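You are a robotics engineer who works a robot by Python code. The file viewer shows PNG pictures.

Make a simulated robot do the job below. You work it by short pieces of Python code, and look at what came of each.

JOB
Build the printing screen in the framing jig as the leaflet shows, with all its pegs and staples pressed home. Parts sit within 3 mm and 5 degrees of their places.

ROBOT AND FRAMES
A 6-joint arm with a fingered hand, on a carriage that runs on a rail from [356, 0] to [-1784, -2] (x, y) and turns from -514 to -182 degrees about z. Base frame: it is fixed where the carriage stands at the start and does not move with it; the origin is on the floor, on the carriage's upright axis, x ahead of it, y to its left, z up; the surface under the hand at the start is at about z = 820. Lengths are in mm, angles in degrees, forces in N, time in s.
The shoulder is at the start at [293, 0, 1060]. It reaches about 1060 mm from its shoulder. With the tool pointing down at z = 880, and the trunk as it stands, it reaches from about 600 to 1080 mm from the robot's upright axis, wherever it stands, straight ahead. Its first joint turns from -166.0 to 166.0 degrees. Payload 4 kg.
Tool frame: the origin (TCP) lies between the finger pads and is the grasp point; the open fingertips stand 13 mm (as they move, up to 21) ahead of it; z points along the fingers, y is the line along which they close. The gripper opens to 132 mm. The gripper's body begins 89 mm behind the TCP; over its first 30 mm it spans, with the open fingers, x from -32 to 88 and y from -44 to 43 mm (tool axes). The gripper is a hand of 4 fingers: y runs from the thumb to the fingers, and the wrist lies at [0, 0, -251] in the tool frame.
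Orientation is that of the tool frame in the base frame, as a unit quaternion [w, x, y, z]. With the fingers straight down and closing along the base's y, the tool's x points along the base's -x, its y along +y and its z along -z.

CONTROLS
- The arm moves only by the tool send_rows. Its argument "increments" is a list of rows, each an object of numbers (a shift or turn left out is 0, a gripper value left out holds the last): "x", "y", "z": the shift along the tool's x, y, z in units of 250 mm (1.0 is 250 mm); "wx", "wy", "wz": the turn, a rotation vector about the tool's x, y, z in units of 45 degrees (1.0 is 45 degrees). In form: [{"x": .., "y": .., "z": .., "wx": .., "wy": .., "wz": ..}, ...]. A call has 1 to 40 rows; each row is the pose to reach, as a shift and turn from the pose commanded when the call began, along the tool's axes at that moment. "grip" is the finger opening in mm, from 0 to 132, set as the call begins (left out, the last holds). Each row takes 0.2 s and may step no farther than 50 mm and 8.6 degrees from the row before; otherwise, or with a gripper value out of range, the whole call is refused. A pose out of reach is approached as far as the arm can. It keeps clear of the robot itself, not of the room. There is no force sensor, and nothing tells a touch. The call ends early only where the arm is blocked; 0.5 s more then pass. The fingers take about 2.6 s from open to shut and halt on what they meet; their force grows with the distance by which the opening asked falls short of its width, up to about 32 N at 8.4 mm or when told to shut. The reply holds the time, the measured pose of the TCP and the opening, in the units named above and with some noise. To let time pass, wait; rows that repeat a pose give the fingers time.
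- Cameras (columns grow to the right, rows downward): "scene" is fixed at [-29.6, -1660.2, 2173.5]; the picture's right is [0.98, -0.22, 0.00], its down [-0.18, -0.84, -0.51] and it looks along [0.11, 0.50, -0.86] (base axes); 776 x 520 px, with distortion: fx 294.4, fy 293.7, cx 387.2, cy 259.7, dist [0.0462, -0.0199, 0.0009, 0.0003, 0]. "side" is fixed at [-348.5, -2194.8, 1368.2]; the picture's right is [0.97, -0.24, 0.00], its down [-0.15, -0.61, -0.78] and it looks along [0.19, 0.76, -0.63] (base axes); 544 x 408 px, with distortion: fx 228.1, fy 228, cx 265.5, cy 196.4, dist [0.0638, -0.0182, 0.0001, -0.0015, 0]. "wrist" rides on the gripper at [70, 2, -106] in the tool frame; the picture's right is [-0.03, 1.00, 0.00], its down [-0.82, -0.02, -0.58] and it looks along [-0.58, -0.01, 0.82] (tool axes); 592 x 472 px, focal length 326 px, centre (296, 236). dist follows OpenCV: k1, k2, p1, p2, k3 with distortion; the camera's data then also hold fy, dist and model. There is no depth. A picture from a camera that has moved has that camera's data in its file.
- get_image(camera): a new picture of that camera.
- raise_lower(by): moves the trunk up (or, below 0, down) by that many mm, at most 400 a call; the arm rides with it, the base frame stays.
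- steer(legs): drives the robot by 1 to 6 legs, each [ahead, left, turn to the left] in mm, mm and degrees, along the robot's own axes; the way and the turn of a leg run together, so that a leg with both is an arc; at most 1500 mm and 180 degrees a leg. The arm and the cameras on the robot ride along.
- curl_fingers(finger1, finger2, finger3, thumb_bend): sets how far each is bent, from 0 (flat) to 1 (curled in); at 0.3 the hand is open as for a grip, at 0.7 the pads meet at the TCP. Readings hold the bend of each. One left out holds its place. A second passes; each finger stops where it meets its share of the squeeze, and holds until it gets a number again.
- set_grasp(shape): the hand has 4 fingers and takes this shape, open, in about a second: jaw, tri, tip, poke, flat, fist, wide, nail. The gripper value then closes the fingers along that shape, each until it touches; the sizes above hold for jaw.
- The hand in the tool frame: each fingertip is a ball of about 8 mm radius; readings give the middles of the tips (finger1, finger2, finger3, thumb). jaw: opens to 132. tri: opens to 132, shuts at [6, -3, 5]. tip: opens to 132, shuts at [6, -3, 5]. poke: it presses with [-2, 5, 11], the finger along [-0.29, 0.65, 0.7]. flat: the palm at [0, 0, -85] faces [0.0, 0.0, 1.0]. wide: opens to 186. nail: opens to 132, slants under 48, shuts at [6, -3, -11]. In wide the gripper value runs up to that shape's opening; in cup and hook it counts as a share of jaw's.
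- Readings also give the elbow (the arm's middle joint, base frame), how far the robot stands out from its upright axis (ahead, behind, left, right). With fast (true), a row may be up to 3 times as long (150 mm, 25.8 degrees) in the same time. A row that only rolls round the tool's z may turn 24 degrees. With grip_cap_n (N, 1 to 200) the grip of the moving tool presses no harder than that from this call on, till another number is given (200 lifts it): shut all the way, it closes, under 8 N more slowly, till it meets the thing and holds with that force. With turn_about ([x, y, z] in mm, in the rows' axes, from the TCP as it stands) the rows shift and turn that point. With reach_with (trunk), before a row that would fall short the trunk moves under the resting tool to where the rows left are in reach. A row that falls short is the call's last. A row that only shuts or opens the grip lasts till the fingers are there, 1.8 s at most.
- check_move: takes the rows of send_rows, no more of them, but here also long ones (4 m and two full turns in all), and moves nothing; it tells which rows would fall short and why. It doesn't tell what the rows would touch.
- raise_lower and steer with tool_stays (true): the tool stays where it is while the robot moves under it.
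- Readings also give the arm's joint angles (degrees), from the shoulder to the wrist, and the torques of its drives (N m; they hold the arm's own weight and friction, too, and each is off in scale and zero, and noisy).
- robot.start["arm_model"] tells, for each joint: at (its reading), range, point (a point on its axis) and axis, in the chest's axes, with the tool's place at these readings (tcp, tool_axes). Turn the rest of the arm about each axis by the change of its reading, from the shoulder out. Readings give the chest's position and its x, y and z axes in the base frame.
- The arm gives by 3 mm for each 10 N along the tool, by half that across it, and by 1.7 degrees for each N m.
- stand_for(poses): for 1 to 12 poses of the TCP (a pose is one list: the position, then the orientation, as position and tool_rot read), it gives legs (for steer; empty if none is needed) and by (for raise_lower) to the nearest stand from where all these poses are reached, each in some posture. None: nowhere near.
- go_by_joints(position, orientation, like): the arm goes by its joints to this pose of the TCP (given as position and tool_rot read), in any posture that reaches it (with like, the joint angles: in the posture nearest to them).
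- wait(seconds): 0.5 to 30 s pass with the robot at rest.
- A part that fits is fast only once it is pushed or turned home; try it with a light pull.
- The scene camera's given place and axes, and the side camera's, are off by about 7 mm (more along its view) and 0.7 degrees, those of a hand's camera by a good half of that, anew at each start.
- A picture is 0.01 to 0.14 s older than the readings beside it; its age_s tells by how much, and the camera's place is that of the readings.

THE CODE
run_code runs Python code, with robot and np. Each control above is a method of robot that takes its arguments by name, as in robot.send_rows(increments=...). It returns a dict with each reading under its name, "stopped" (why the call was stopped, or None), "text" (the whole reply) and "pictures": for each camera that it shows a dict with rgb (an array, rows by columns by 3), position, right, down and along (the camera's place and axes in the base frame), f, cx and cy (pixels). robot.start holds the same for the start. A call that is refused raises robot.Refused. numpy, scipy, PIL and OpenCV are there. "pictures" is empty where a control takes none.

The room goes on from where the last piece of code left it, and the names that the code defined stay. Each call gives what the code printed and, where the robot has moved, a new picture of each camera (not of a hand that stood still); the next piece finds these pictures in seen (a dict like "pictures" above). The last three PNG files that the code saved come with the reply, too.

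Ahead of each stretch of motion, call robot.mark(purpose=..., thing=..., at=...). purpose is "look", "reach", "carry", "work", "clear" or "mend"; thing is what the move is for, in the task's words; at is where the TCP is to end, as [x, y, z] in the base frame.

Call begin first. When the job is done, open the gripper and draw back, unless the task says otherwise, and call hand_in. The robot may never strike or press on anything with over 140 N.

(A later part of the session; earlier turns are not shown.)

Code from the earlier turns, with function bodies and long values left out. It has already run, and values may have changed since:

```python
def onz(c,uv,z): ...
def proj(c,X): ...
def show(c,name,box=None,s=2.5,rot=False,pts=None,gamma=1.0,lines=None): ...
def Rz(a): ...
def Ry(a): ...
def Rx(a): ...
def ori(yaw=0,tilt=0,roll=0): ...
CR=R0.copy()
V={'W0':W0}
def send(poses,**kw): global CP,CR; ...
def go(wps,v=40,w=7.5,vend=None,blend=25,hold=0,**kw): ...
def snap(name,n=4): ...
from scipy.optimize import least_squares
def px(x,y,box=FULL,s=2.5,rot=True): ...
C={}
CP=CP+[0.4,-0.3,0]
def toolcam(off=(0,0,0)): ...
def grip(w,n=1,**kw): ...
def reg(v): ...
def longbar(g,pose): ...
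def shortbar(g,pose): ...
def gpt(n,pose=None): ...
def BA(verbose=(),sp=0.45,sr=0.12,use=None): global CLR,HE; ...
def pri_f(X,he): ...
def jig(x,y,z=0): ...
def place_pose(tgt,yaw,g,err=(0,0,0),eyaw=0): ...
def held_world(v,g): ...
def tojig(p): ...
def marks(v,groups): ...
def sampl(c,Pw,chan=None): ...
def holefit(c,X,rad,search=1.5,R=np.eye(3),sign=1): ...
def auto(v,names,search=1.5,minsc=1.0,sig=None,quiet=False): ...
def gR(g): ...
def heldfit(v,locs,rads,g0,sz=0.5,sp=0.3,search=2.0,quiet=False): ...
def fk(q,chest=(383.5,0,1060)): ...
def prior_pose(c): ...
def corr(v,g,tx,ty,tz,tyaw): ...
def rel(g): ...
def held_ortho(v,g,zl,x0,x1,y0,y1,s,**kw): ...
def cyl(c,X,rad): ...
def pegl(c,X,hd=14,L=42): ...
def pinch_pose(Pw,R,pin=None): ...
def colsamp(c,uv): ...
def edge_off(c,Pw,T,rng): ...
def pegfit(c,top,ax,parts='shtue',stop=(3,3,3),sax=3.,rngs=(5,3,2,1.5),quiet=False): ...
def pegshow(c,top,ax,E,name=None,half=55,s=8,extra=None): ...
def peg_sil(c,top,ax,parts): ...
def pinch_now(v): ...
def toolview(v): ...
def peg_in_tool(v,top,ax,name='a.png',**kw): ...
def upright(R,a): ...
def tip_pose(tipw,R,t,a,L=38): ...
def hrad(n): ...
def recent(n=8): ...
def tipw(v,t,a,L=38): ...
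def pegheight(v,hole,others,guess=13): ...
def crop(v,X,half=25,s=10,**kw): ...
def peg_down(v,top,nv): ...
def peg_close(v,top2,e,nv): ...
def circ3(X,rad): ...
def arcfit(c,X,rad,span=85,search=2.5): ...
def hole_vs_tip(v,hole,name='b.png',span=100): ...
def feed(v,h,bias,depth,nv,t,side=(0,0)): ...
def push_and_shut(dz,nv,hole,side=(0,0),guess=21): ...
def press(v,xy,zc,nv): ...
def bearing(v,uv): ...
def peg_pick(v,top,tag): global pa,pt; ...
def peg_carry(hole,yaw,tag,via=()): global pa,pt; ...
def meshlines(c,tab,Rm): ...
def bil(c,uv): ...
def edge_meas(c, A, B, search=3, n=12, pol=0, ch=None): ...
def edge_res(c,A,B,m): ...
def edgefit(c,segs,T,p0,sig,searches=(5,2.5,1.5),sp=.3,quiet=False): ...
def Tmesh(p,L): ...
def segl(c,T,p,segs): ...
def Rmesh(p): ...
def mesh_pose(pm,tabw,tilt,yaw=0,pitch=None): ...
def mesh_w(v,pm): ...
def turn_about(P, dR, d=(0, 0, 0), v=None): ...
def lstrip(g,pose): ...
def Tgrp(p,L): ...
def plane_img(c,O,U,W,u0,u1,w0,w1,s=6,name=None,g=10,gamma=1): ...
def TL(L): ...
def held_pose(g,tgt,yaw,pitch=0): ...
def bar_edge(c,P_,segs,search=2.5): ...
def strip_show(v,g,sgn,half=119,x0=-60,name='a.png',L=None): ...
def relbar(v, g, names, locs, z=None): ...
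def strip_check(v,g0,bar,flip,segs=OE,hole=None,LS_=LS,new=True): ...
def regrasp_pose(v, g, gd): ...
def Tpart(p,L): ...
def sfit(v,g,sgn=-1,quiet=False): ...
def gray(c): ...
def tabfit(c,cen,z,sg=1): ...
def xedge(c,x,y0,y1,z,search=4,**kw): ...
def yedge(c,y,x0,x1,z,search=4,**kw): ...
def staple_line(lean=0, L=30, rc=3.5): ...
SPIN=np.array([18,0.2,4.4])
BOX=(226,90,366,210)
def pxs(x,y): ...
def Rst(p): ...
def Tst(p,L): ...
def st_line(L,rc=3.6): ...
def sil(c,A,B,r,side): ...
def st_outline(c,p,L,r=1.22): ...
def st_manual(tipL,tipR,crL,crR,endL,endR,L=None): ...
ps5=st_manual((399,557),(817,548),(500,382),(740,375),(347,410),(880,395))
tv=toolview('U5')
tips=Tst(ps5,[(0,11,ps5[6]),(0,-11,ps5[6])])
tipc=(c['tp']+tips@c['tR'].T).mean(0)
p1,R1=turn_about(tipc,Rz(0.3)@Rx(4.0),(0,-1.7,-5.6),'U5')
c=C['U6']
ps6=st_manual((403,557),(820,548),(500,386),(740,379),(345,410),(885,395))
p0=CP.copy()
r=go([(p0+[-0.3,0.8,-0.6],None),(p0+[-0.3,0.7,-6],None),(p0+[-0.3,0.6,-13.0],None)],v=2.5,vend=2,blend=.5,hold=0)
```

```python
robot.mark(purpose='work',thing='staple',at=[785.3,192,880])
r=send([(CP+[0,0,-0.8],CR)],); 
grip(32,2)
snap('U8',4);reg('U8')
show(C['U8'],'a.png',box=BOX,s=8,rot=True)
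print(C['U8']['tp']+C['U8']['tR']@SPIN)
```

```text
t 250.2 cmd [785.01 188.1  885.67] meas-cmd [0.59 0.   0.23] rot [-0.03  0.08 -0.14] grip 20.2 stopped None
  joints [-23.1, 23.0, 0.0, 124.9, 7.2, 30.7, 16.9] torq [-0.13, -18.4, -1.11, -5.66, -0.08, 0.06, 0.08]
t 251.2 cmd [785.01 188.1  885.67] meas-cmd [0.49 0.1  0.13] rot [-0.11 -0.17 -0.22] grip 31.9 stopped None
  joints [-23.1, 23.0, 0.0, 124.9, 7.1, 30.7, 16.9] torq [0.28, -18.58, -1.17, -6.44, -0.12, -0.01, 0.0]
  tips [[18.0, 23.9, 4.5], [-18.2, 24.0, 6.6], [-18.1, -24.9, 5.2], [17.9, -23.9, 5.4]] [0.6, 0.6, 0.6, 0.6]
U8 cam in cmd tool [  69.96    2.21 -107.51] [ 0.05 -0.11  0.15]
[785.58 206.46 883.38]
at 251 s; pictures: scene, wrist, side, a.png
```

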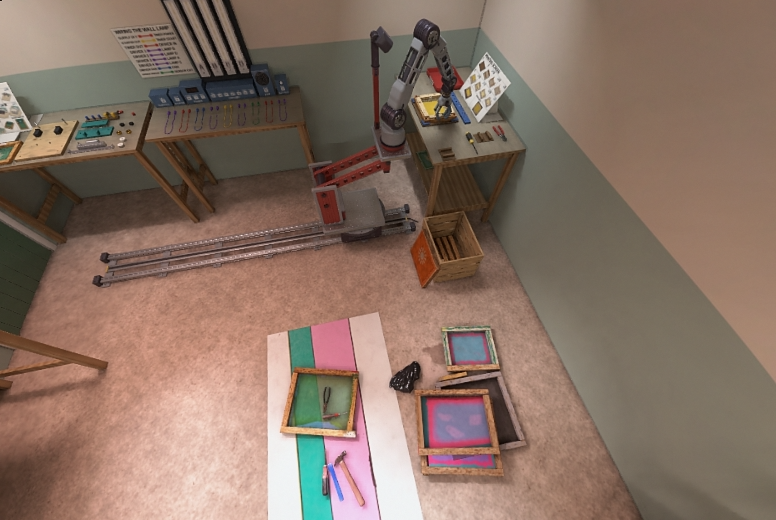

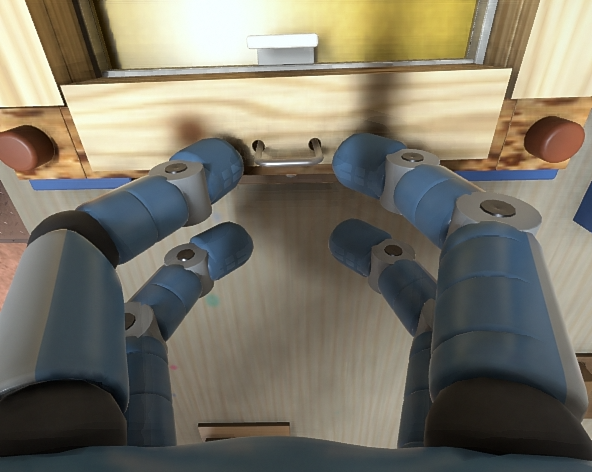

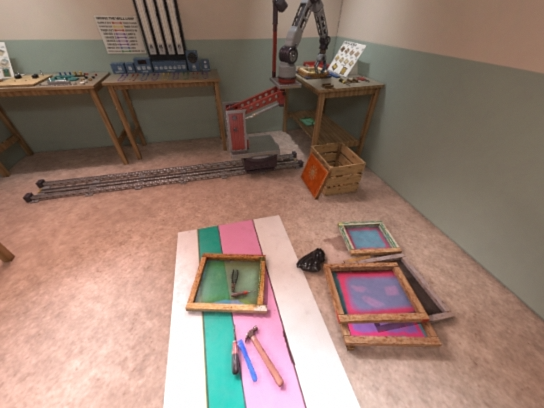

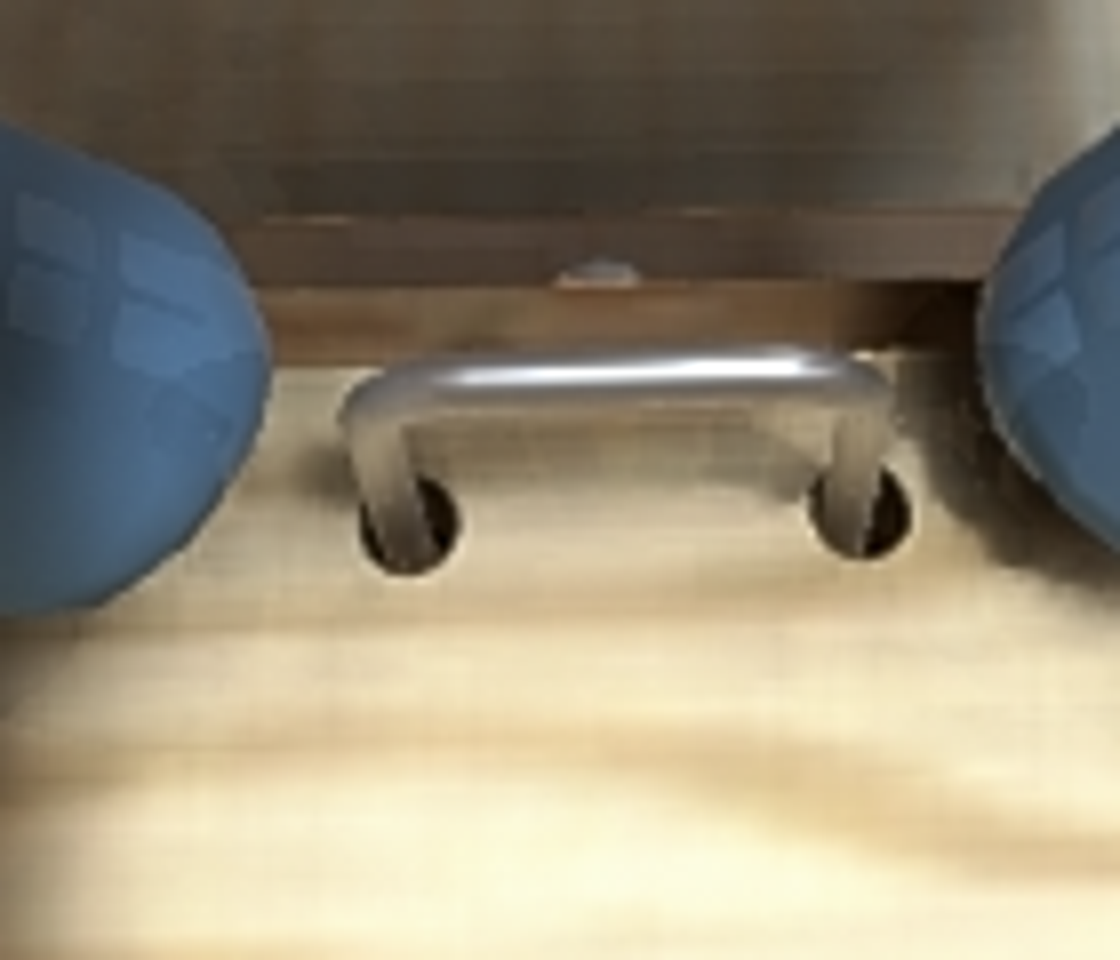

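```python
def stfit(c,p0,R0_,sig,legs=(5,9,13),r=1.22,rc=3.6,tips=None,quiet=False,ends=True,searches=(3,1.5,1.0)):
    # c: camera; staple axes R0_@Rst(p): x normal, y along crown, z down the legs
    def T(p,L): return p[:3]+np.array(L,float)@(R0_@Rst(p)).T
    S=[]
    for y0,y1 in [(-7,-3),(-2,2),(3,7)]: S+=[((0,y0,0),(0,y1,0),1),((0,y0,0),(0,y1,0),-1)]
    for sg in (1,-1):
        for a,b in zip(legs[:-1],legs[1:]): S+=[((0,11*sg,a),(0,11*sg,b),1),((0,11*sg,a),(0,11*sg,b),-1)]
        if ends:
            for t0,t1 in [(.45,.85),(.9,1.4)]:
                A=(0,sg*(11-rc+rc*np.sin(t0)),rc-rc*np.cos(t0));B=(0,sg*(11-rc+rc*np.sin(t1)),rc-rc*np.cos(t1)); S+=[(A,B,'o')]
    p=np.array(p0,float); p0=p.copy()
    def AB(p,s):
        A,B=T(p,s[:2]); sd=s[2]
        if sd=='o':
            a,b=sil(c,A,B,r,1); a2,b2=sil(c,A,B,r,-1); m=proj(c,T(p,(0,0,8)))
            return (a,b) if np.linalg.norm(proj(c,a)-m)>np.linalg.norm(proj(c,a2)-m) else (a2,b2)
        return sil(c,A,B,r,sd)
    for se in searches:
        M=[edge_meas(c,*AB(p,s),search=se,n=6) for s in S]; w=np.array([min(1,m[3]/15) for m in M])
        f=lambda q: np.r_[np.array([edge_res(c,*AB(q,s),m) for s,m in zip(S,M)])*w/.25,(q-p0)/sig]
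        p=least_squares(f,p,loss='soft_l1',f_scale=1.2).x
    if not quiet: print('stfit',p,'res',np.round(f(p)[:len(S)]*.25,1))
    return p
def st_draw(c,p,R0_,L,r=1.22):
    P=p[:3]+st_line(L)@(R0_@Rst(p)).T; out=[]
    for sd in (1,-1):
        T=np.gradient(P,axis=0); n=np.cross(T,P-c['position']); n/=np.linalg.norm(n,axis=1,keepdims=True); out.append(proj(c,P+sd*r*n))
    return out
SG=np.array([3,3,4,3,5,3.])
c=C['U8']; Rw=ori(-90)
H=np.array([holefit(c,onz(c,pxs(*q),870.7),2.45,.8)[0] for q in [(410,523),(860,510)]]); print(H,np.linalg.norm(H[0]-H[1]))
p8=stfit(c,np.r_[785.9,210,888,0,0,0],Rw,SG,legs=(5,9,13))
show(c,'a.png',box=BOX,s=8,rot=True,lines=st_draw(c,p8,Rw,17))
for v in ['U1','U2']:
    stfit(C[v],np.r_[980.9,167.1,853.3,0,0,0],Rw,SG,legs=(5,9,13)); stfit(C[v],np.r_[980.9,207.2,853.3,0,0,0],Rw,SG,legs=(5,))
```

```text
[[796.18 210.82 870.7 ]
 [774.11 210.53 870.7 ]] 22.07829376183119
stfit [786.46 210.01 889.25   0.42   3.36   3.21] res [ 0.4 -1.8  0.2 -2.   0.4 -1.8  0.  -0.   0.   0.   0.3 -0.  -1.4  0.4 -1.3  0.3 -0.3  0.1]
stfit [981.01 167.67 853.86   0.    -4.47   1.41] res [ 0.2 -1.   0.5 -0.9  0.5 -1.1  0.2  0.4 -0.5 -0.1  0.1 -0.  -0.1 -0.2 -0.1  0.3 -0.1 -0. ]
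stfit [979.42 203.69 798.6    0.25   0.16  -0.05] res [ 0.2 -1.4  0.4 -1.4  0.3 -0.  -0.2  0.  -0.1  0. ]
stfit [980.59 167.06 852.51   0.21  -0.19  -0.25] res [ 0.4 -1.3  0.5 -1.3  0.3 -1.2 -0.3  0.2 -0.1  0.2  0.1  0.1 -0.   0.1 -0.  -0.  -0.1 -0. ]
stfit [980.49 206.94 851.47   0.29  -0.36  -0.03] res [-0.1 -1.1  0.1  0.3  0.  -0.1 -0.1  0.  -0.2  0. ]
at 251 s; pictures: a.png
```

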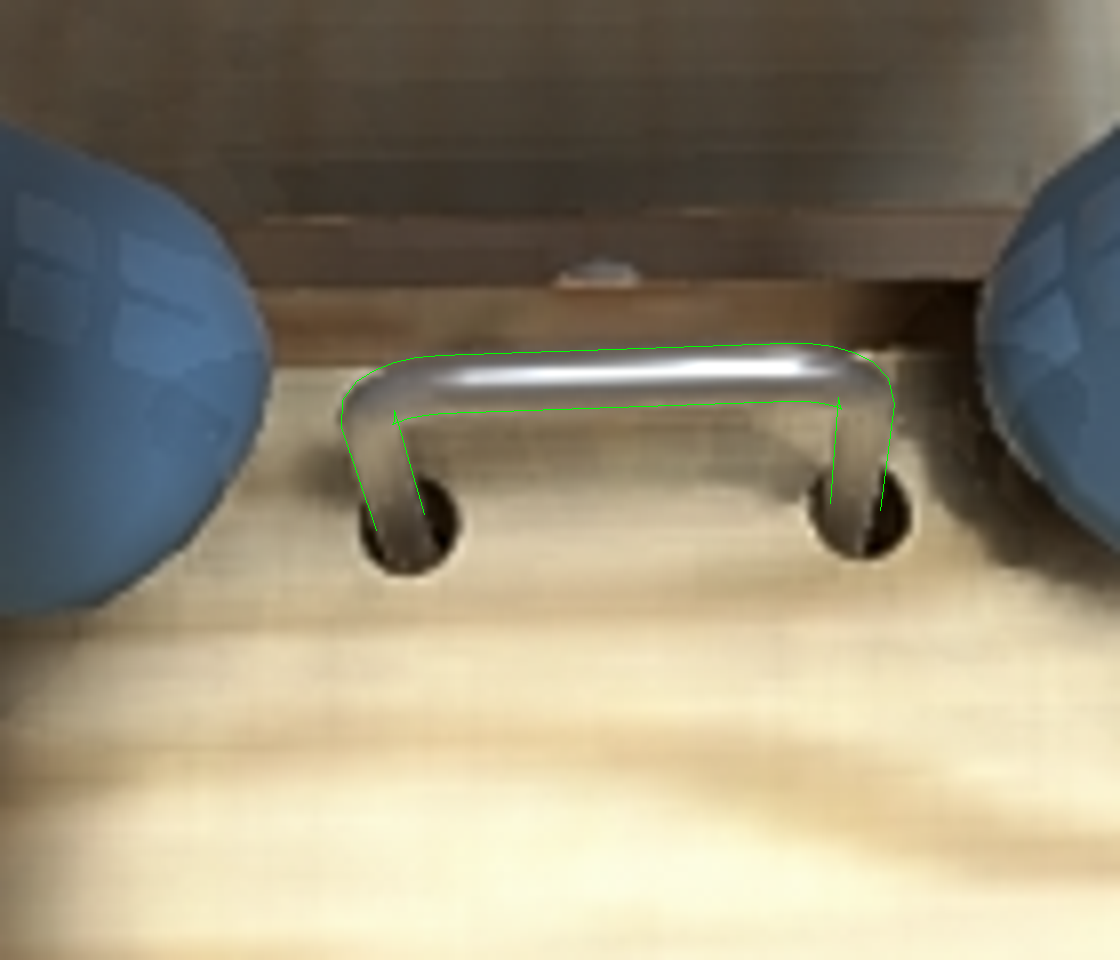

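```python
def aim(v,P,R,pin=None):
    # command that puts the pinch at P (given in view v's frame) with orientation R
    pin=SPIN if pin is None else pin
    off=(C[v]['tp']+C[v]['tR']@pin)-(V[v]['CP']+V[v]['CR']@pin)
    return np.array(P,float)-off-R@pin,R
p1,R1=aim('U8',[786.1,210.2,902],ori(-89.7),np.array([18.4,0.3,4.6]))
r=go([(CP+[0.6,0,9],None),(p1,R1)],v=9,w=3,vend=5,blend=3)
grip(0,2,grip_cap_n=200)
snap('U9',4);reg('U9'); c=C['U9']
show(c,'a.png',box=(206,70,386,230),s=6,rot=True)
print('pinch',c['tp']+c['tR']@[18.4,0.3,4.6])
def holes2(c,guess,z=870.7,se=2):
    H=[holefit(c,np.r_[q[:2],z],2.45,se) for q in guess]; print('holes',[np.round(h[0][:2],2) for h in H],np.round([h[1] for h in H],1)); return np.array([h[0] for h in H])
H9=holes2(c,H)
```

```text
t 252.2 cmd [785.43 191.7  905.76] meas-cmd [ 0.37  0.7  -0.96] rot [ 0.08  0.41 -0.3 ] grip 31.9 stopped None
  joints [-25.5, 21.7, 0.0, 122.6, 0.5, 36.0, 25.0] torq [-0.35, -18.24, -1.41, -6.62, -0.14, 0.06, -0.01]
t 254.1 cmd [785.43 191.7  905.76] meas-cmd [ 0.27  0.7  -1.06] rot [ 0.16  0.32 -0.3 ] grip 0.0 stopped None
  joints [-25.5, 21.7, 0.0, 122.6, 0.5, 35.9, 25.0] torq [0.33, -18.22, -1.11, -6.32, -0.24, -0.13, 0.12]
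  tips [[18.1, 12.0, 5.5], [-19.0, 2.8, 4.2], [-18.2, -5.9, 2.6], [17.8, -6.9, 5.5]] [0.67, 0.72, 0.71, 0.7]
U9 cam in cmd tool [  71.18    4.04 -106.34] [0.38 0.2  0.19]
pinch [786.09 211.24 900.9 ]
holes [array([796.58, 211.47]), array([774.61, 211.28])] [2.5 1. ]
at 254 s; pictures: scene, wrist, side, a.png
```

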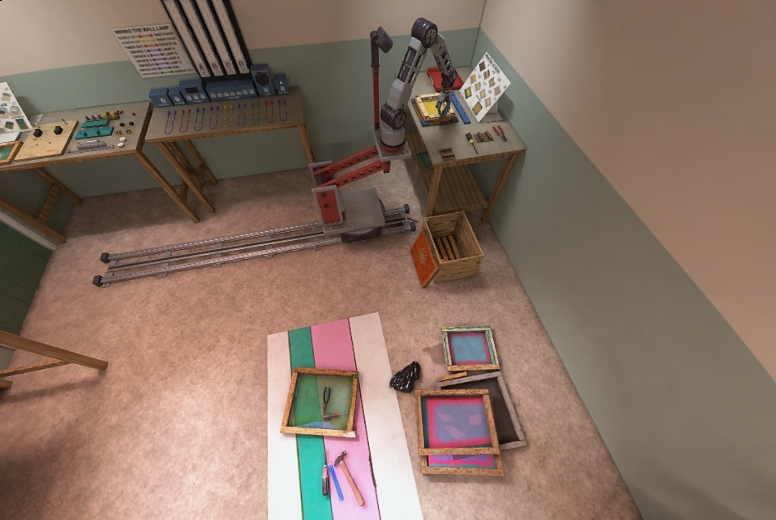

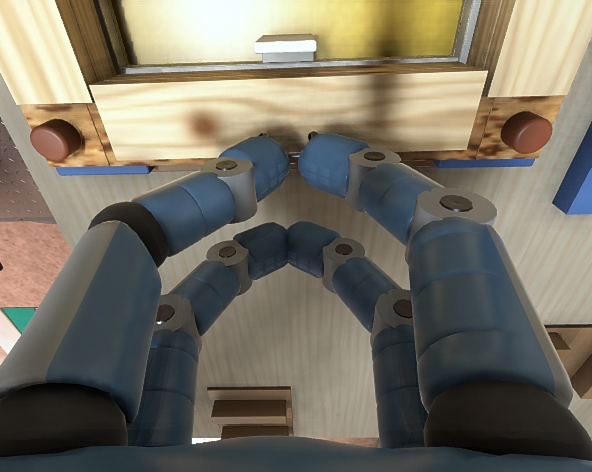

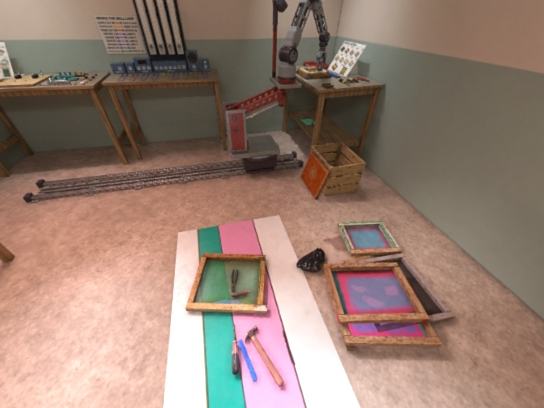

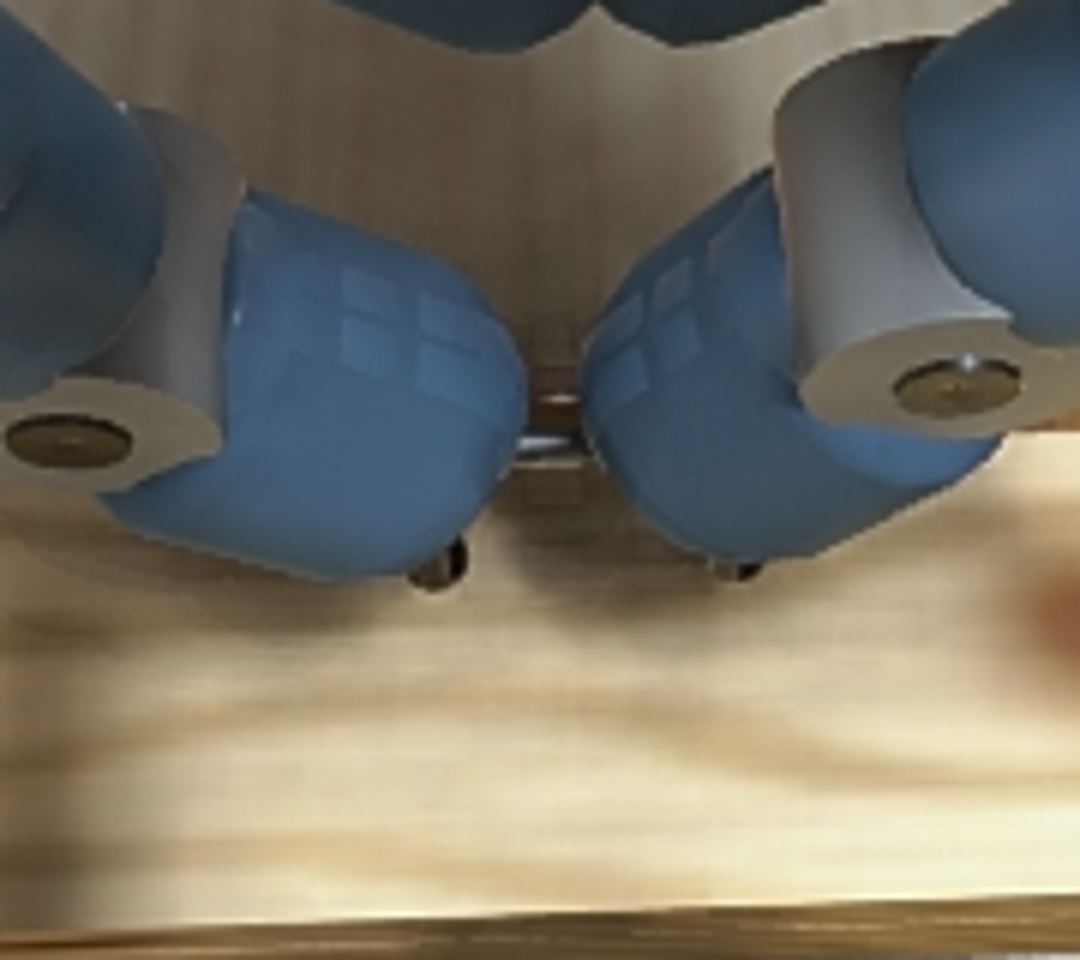

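```python
r=robot.get_image(camera='wrist'); print({k:r[k] for k in r if k not in('pictures','text')})
print(onz(c,px(545,447,(206,70,386,230),6),889.3))
for v in ['N7','N8','O8','O9','M7','M8']: print(v,V[v]['r']['fingertips'],V[v]['r']['gripper_width'])
```

```text
{'stopped': None, 'taken': ''}
[788.67 210.46 889.3 ]
N7 [[17.8, 7.5, 5.9], [-17.7, 4.5, 3.5], [-17.3, -5.1, 4.2], [18.4, -5.7, 4.6]] 0.0
N8 [[18.4, 10.1, 5.8], [-17.7, 4.5, 3.5], [-17.2, -4.3, 3.8], [17.9, -4.8, 3.9]] 0.6
O8 [[17.7, 3.5, 5.0], [-17.8, 5.2, 5.5], [-18.2, -4.5, 4.8], [17.6, -4.5, 3.7]] 0.1
O9 [[17.8, 3.7, 3.8], [-17.8, 5.2, 5.5], [-18.2, -4.5, 4.8], [18.5, -4.0, 3.7]] 0.1
M7 [[17.9, 4.2, 5.2], [-17.6, 3.8, 3.7], [-18.0, -5.0, 3.9], [18.6, -4.1, 3.9]] 0.0
M8 [[18.5, 5.2, 3.9], [-17.6, 3.8, 3.7], [-18.0, -5.0, 3.9], [18.1, -4.1, 2.4]] 0.0
at 254 s; pictures: none, as the robot has not moved
```

```python
r=send([(CP+[0,-0.6,2.5],CR)]*2,grip=0); print(r['fingertips'])
snap('U10',4);reg('U10'); c=C['U10']
show(c,'a.png',box=(206,70,386,230),s=6,rot=True)
print('pinch',c['tp']+c['tR']@[18.4,0.3,4.6]); H10=holes2(c,H9)
```

```text
t 254.9 cmd [785.43 191.1  908.26] meas-cmd [ 1.07  2.3  -0.66] rot [ 0.08  0.24 -0.3 ] grip 0.0 stopped None
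  joints [-25.5, 21.5, 0.0, 122.6, 0.3, 36.1, 25.2] torq [-0.5, -19.0, -1.47, -6.92, -0.11, 0.22, 0.02]
[[17.7, 13.0, 7.2], [-19.0, 2.8, 4.2], [-17.6, -6.1, 4.0], [17.4, -4.1, 3.2]]
U10 cam in cmd tool [  72.59    2.05 -106.64] [0.27 0.11 0.26]
pinch [785.74 211.58 903.32]
holes [array([795.48, 211.37]), array([773.16, 211.13])] [3.8 1.9]
at 255 s; pictures: scene, wrist, side, a.png
```

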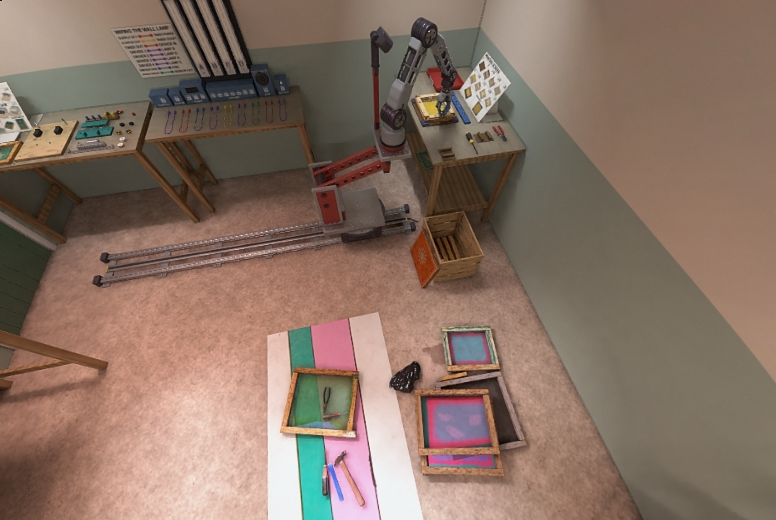

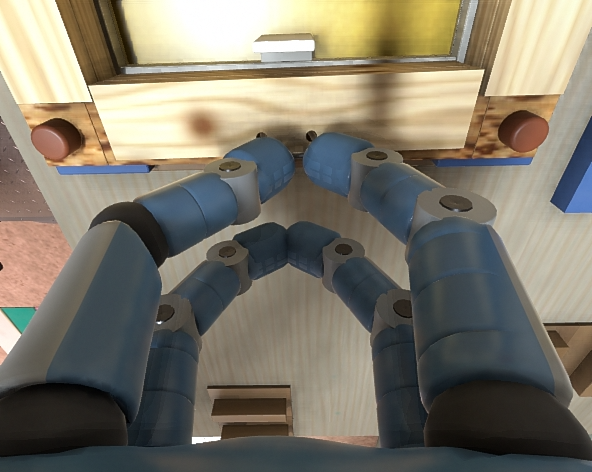

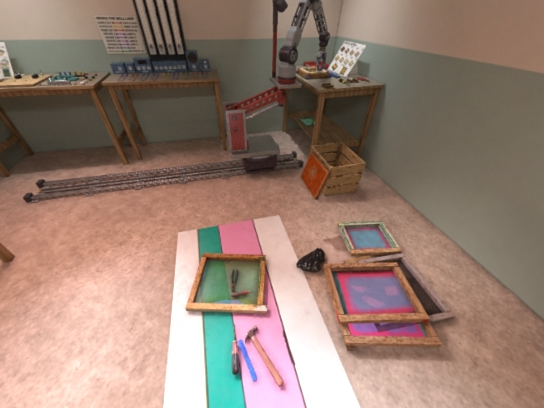

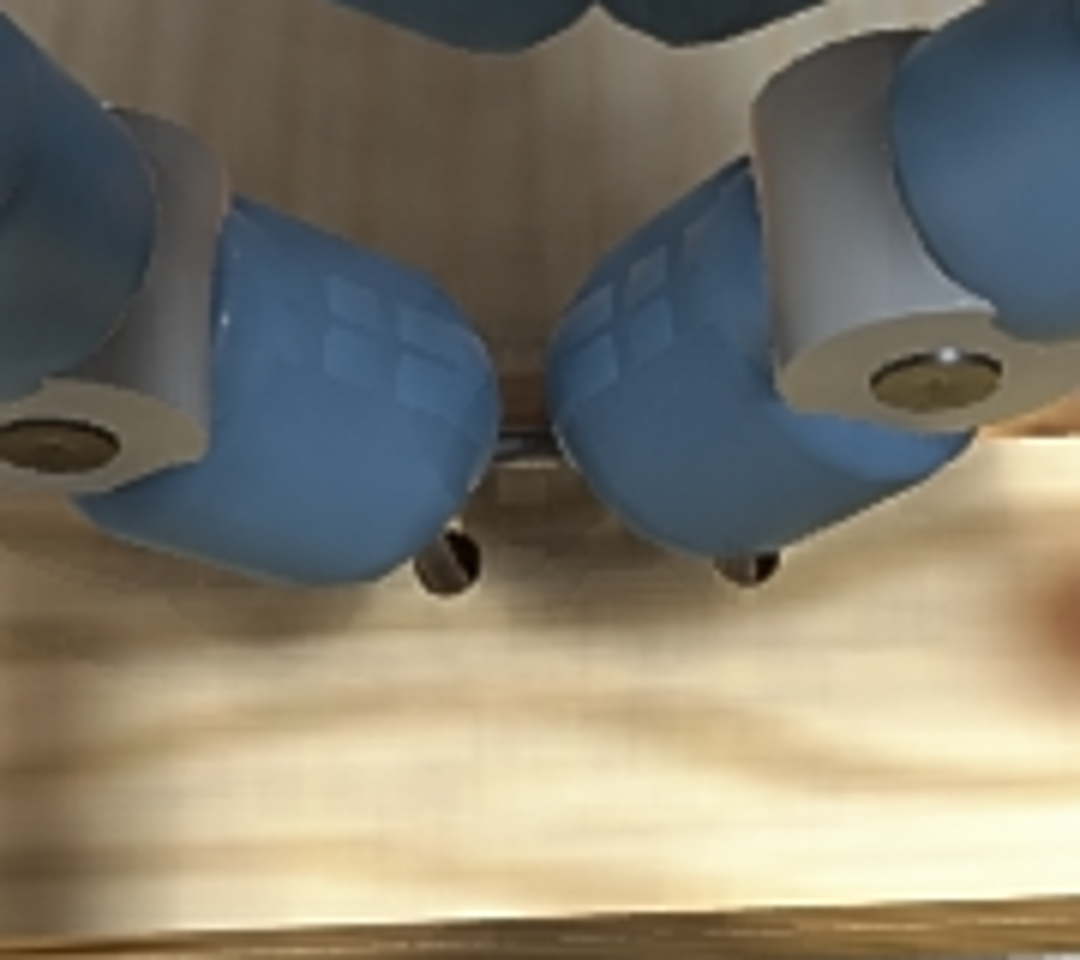

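```python
robot.mark(purpose='mend',thing='staple',at=[785.4,191,908])
r=grip(32,3)
snap('U11',4);reg('U11'); c=C['U11']
H11=holes2(c,H10)
p11=stfit(c,np.r_[786.5,210.5,889.5,0,0,3],Rw,SG*[1,1,1,1,1,3],legs=(5,9,13),searches=(6,3,1.5,1))
show(c,'a.png',box=BOX,s=8,rot=True,lines=st_draw(c,p11,Rw,17));show(c,'b.png',box=BOX,s=8,rot=True)
print('pinch',c['tp']+c['tR']@[18.4,0.3,4.6])
```

```text
t 256.3 cmd [785.43 191.1  908.26] meas-cmd [ 2.07  2.8  -0.56] rot [ 0.24  0.41 -0.14] grip 32.1 stopped None
  joints [-25.5, 21.5, 0.0, 122.5, 0.5, 36.3, 25.0] torq [0.03, -17.98, -1.12, -6.38, -0.2, -0.02, 0.03]
  tips [[18.4, 23.9, 5.7], [-18.3, 23.5, 4.5], [-18.0, -24.1, 5.5], [18.1, -23.8, 5.1]] [0.6, 0.61, 0.6, 0.6]
U11 cam in cmd tool [  71.69    2.74 -105.74] [0.25 0.09 0.23]
holes [array([795.78, 211.67]), array([773.71, 211.33])] [4.  3.7]
stfit [785.   205.74 879.2   11.67  13.71   0.41] res [ 0.1 -0.4  0.5 -1.1  0.5 -0.1  0.1  0.  -0.3  0.1  0.1 -0.5  0.2 -0.  -1.4  0.1 -1.9  0.4]
pinch [786.16 211.66 903.2 ]
at 256 s; pictures: scene, wrist, side, a.png, b.png
```

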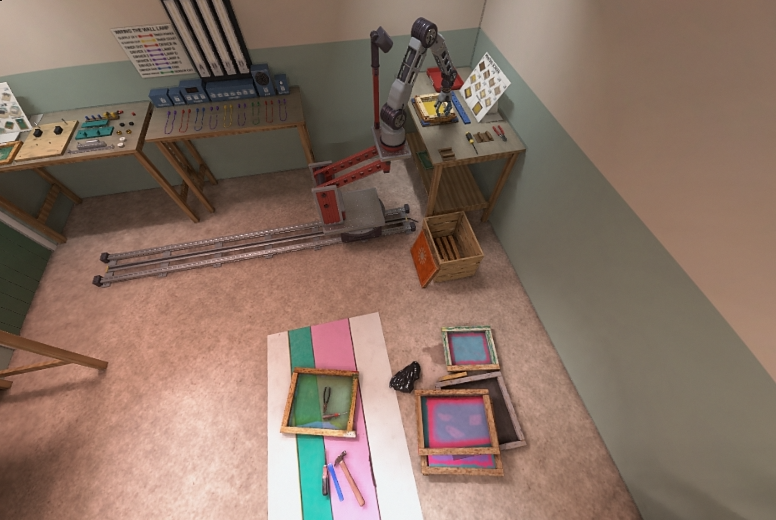

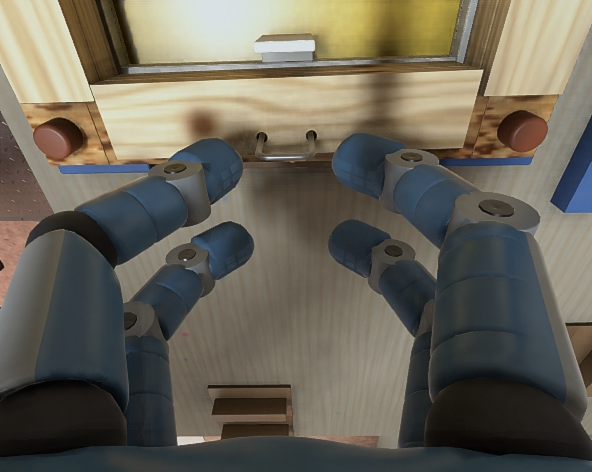

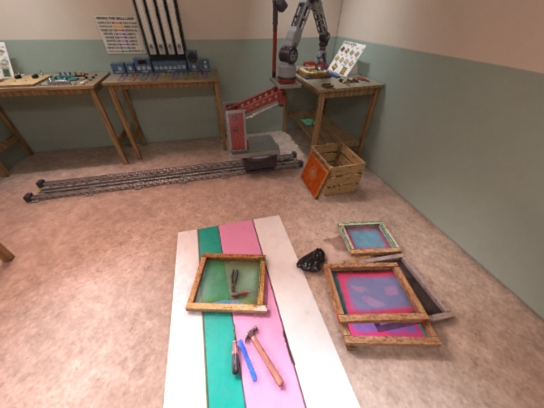

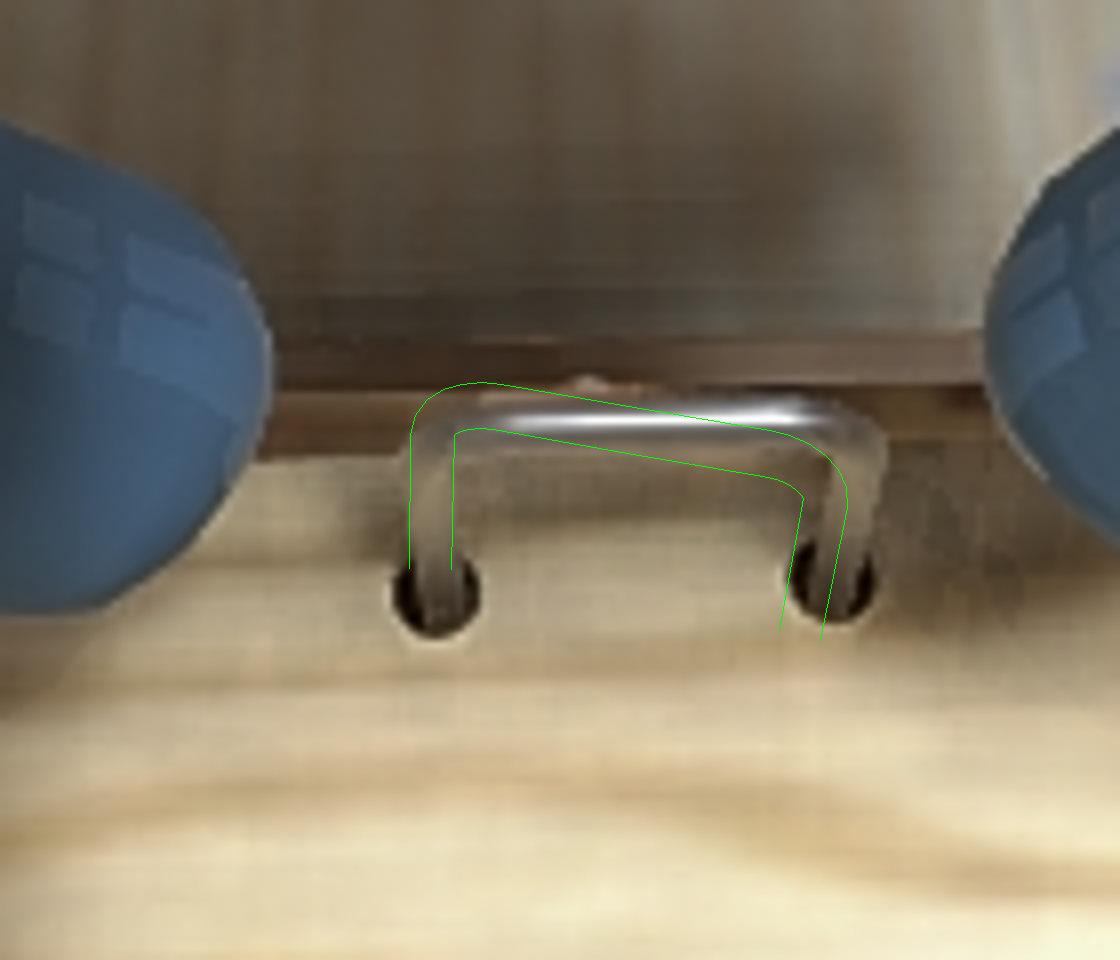

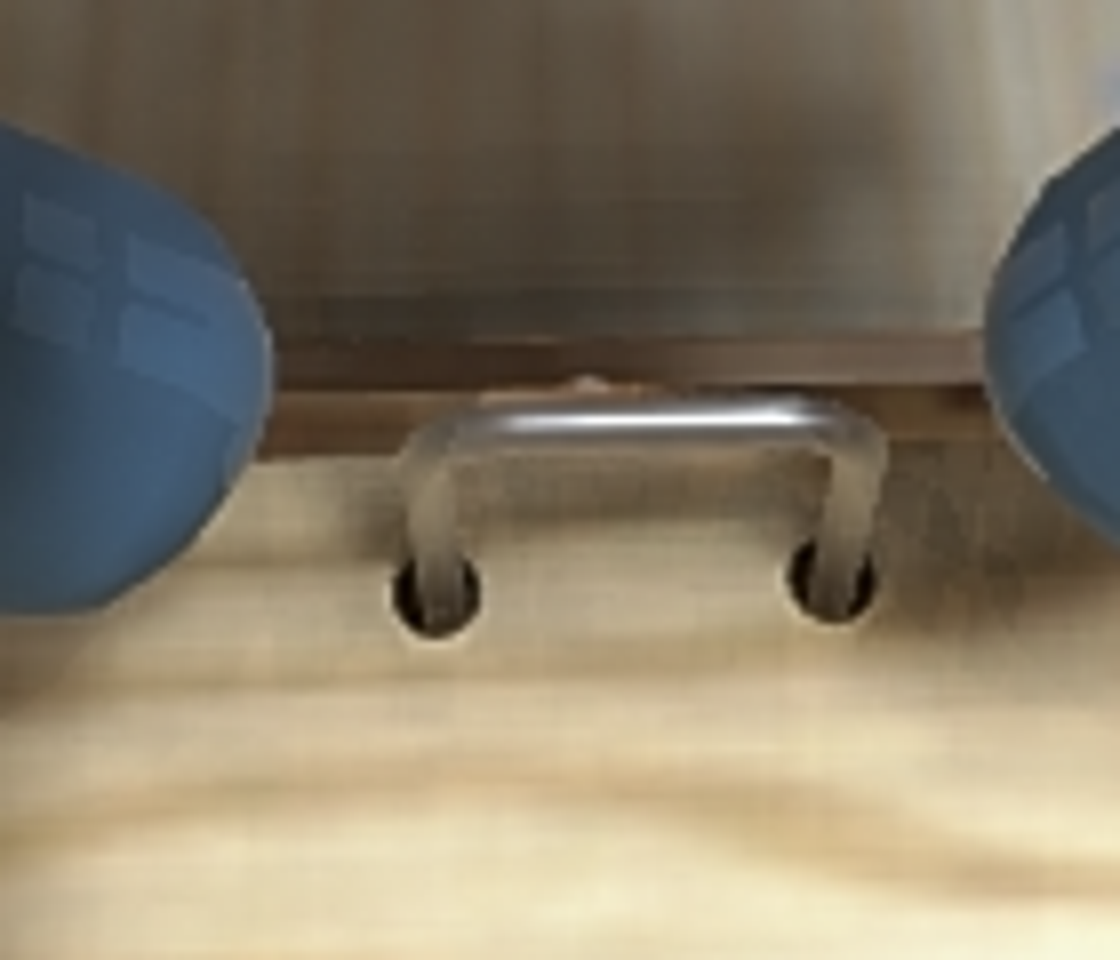

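```python
def st_man2(c,Rw_,crown,ends,legs,z0=889,legz=870.7,zs=5.):
    # crown: 2 points on the crown's mid line; ends: outer x of both shoulders; legs: leg mid points near the holes (display px)
    T=lambda p,L: p[:3]+np.array(L,float)@(Rw_@Rst(p)).T
    def f(q):
        r=[edge_res(c,*T(q,[(0,-7,0),(0,7,0)]),(pxs(*u),))/.2 for u in crown]
        for sg,u,l in zip((1,-1),ends,legs):
            A,B=T(q,[(0,11*sg,4),(0,11*sg,16)]); a,b=sil(c,A,B,1.22,1); a2,b2=sil(c,A,B,1.22,-1); m=proj(c,T(q,(0,0,8)))
            if np.linalg.norm(proj(c,a)-m)<np.linalg.norm(proj(c,a2)-m): a,b=a2,b2
            r+=[edge_res(c,a,b,(pxs(*u),))/.2,edge_res(c,A,B,(pxs(*l),))/.2]
        return np.r_[r,(q[2]-z0)/zs,q[3]/1,q[4]/3]
    x0=np.r_[onz(c,pxs(*np.mean(crown,0)),z0),0,0,0]
    s=least_squares(f,x0); print('man',s.x,np.round(s.fun,1)); return s.x
p11=st_man2(C['U11'],Rw,[(520,430),(780,420)],[(402,475),(886,465)],[(440,590),(838,580)])
p11=stfit(C['U11'],p11,Rw,SG,legs=(4.5,9,13,17),searches=(1.2,1))
a=show(C['U11'],'a.png',box=BOX,s=8,rot=True,lines=st_draw(C['U11'],p11,Rw,20))
p8b=st_man2(C['U8'],Rw,[(500,382),(780,373)],[(341,420),(890,405)],[(400,520),(853,510)])
p8b=stfit(C['U8'],p8b,Rw,SG,legs=(4.5,9,13,17),searches=(1.2,1))
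for p_,c_,H_ in [(p11,C['U11'],H11),(p8b,C['U8'],H)]:
    R_=Rw@Rst(p_); t=(p_[2]-870.7)/-R_[2,2]; print('legs at strip top',p_[:3]+R_[:,2]*t-H_.mean(0),'tips',p_[:3]+R_[:,2]*29-H_.mean(0)*[1,1,0])
```

```text
man [784.86 210.99 893.09  -0.6    2.36   0.78] [-0.2  0.3 -0.1  0.2  0.  -0.1  0.8 -0.6  0.8]
stfit [784.9  210.26 892.04  -1.12   3.73   1.11] res [ 1.  -1.6  1.1 -1.8  0.4 -1.7  0.1 -0.2 -0.   0.2 -0.3 -0.  -0.2  0.2 -0.5 -0.  -0.2  0.1  0.   0.2 -0.9  0.8]
man [786.5  209.64 888.17   0.6    3.69   3.3 ] [ 0.2 -0.2 -0.2  0.3  0.3 -0.3 -0.2  0.6  1.2]
stfit [786.3  209.57 888.22   0.01   3.99   1.91] res [ 0.4 -1.8  0.6 -1.6  0.4 -1.5  0.1 -0.1 -0.1  0.  -0.5  1.2  0.1  0.   0.4 -0.  -0.1 -0.3 -0.1  1.3 -0.1 -0. ]
legs at strip top [-0.29  0.15  0.  ] tips [ -0.45   0.64 863.11]
legs at strip top [0.57 0.12 0.  ] tips [  0.18   0.92 859.3 ]
at 256 s; pictures: a.png
```

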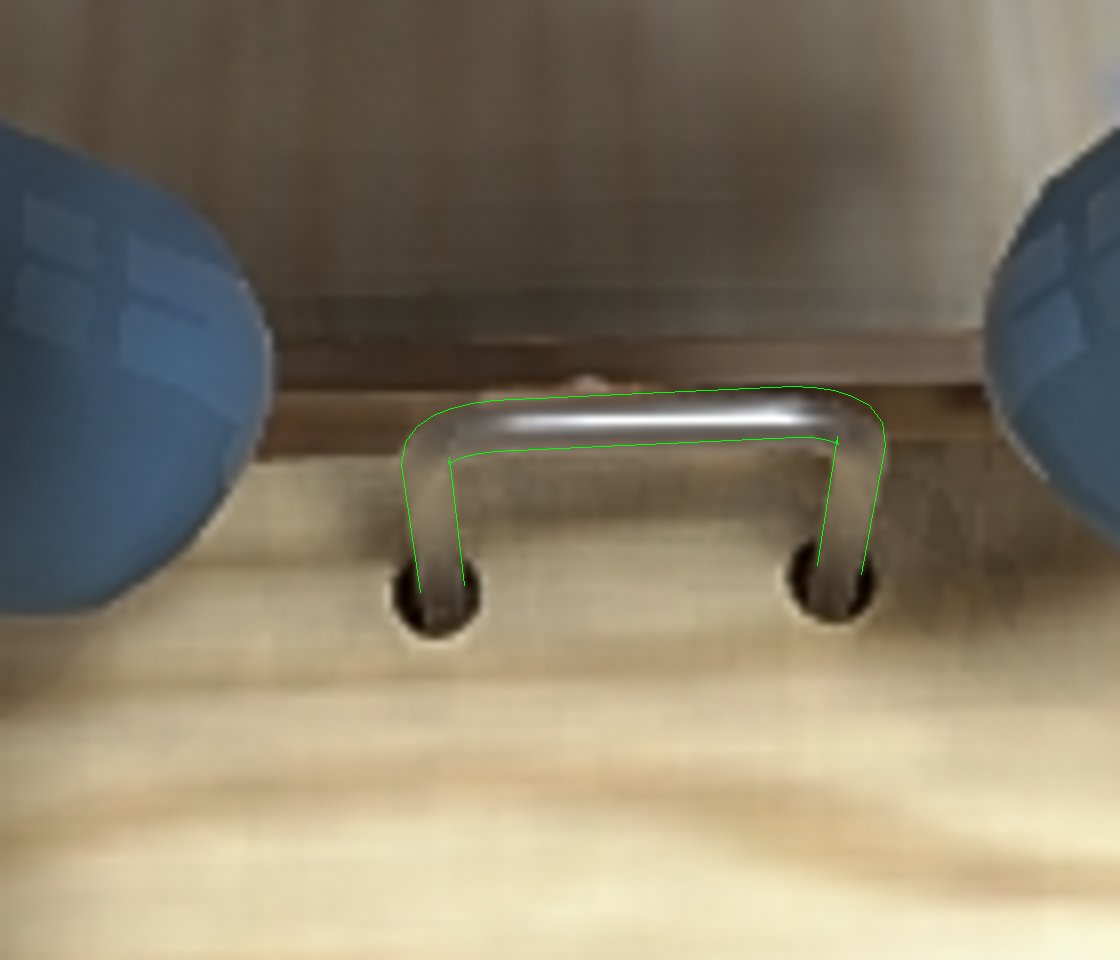

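```python
def pegc(c,xy,z=873.4): return circ3_fit(c,xy,z)
for v,Hh in [('U5',np.array([[796.31,210.76,870.7],[774.11,210.63,870.7]])),('U11',H11)]:
    c=C[v]; m=Hh.mean(0)
    print(v,'holes',m[:2])
    print('  strip inner',yedge(c,m[1]+24,715,740,870.7),yedge(c,m[1]+24,830,855,870.7))
    print('  strip outer',yedge(c,m[1]-8,708,722,870.7,3),yedge(c,m[1]-8,848,862,870.7,3))
    print('  strip ends',xedge(c,m[0]-80,208,222,870.7,3),xedge(c,m[0]+80,208,222,870.7,3))
    print('  bar outer',yedge(c,195.6,672,692,861.65,3),yedge(c,195.6,700,720,861.65,3),yedge(c,195.6,850,870,861.65,3),yedge(c,195.6,880,900,861.65,3))
    print('  bar ends',xedge(c,664.6,198,222,861.65,3),xedge(c,905.2,198,222,861.65,3))
```

```text
U5 holes [785.21 210.69]
  strip inner (array([727.34, 234.03]), 91) (array([842.34, 235.42]), 74)
  strip outer (array([714.71, 201.67]), 30) (array([854.81, 203.44]), 67)
  strip ends (array([705.5 , 215.28]), 78) (array([864.92, 215.28]), 55)
  bar outer (array([682.  , 195.58]), 32) (array([709.95, 195.41]), 23) (array([860.11, 195.19]), 11) (array([890.24, 194.96]), 33)
  bar ends (array([662.97, 209.93]), 10) (array([905.93, 210.28]), 11)
U11 holes [784.75 211.5 ]
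  strip inner (array([727.32, 234.74]), 89) (array([842.31, 236.41]), 67)
  strip outer (array([714.69, 202.41]), 35) (array([854.77, 204.44]), 70)
  strip ends (array([705.14, 215.31]), 68) (array([864.44, 215.29]), 47)
  bar outer (array([682.31, 196.37]), 37) (array([710.18, 196.18]), 19) (array([859.99, 195.68]), 8) (array([889.92, 195.86]), 32)
  bar ends (array([665.35, 210.82]), 14) (array([905.21, 210.55]), 15)
at 256 s; pictures: none, as the robot has not moved
```

```python
SPIN=np.array([18.5,0.3,4.6])
p1,R1=aim('U11',[784.9,210.7,886.3],ori(-89.8))
r=go([(p1+[0,0,12],R1),(p1,R1)],v=7,vend=2.5,blend=1.5,hold=1)
snap('U12',4);reg('U12'); c=C['U12']
H12=holes2(c,H11)
print('pinch',c['tp']+c['tR']@SPIN)
show(c,'a.png',box=BOX,s=8,rot=True,pts=proj(toolcam(),[[18.5,12.5,4.6],[18.5,-11.9,4.6]]))
```

```text
t 257.2 cmd [784.14 190.04 891.36] meas-cmd [0.36 1.36 0.54] rot [ 0.08  0.41 -0.12] grip 32.1 stopped None
  joints [-25.4, 23.1, 0.0, 123.4, 0.5, 33.8, 24.9] torq [-0.18, -19.4, -0.99, -6.02, -0.13, -0.07, 0.07]
U12 cam in cmd tool [  71.25    2.71 -105.54] [0.41 0.24 0.08]
holes [array([795.48, 210.92]), array([773.36, 210.58])] [3.7 3.9]
pinch [784.29 209.88 886.8 ]
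at 257 s; pictures: scene, wrist, side, a.png
```

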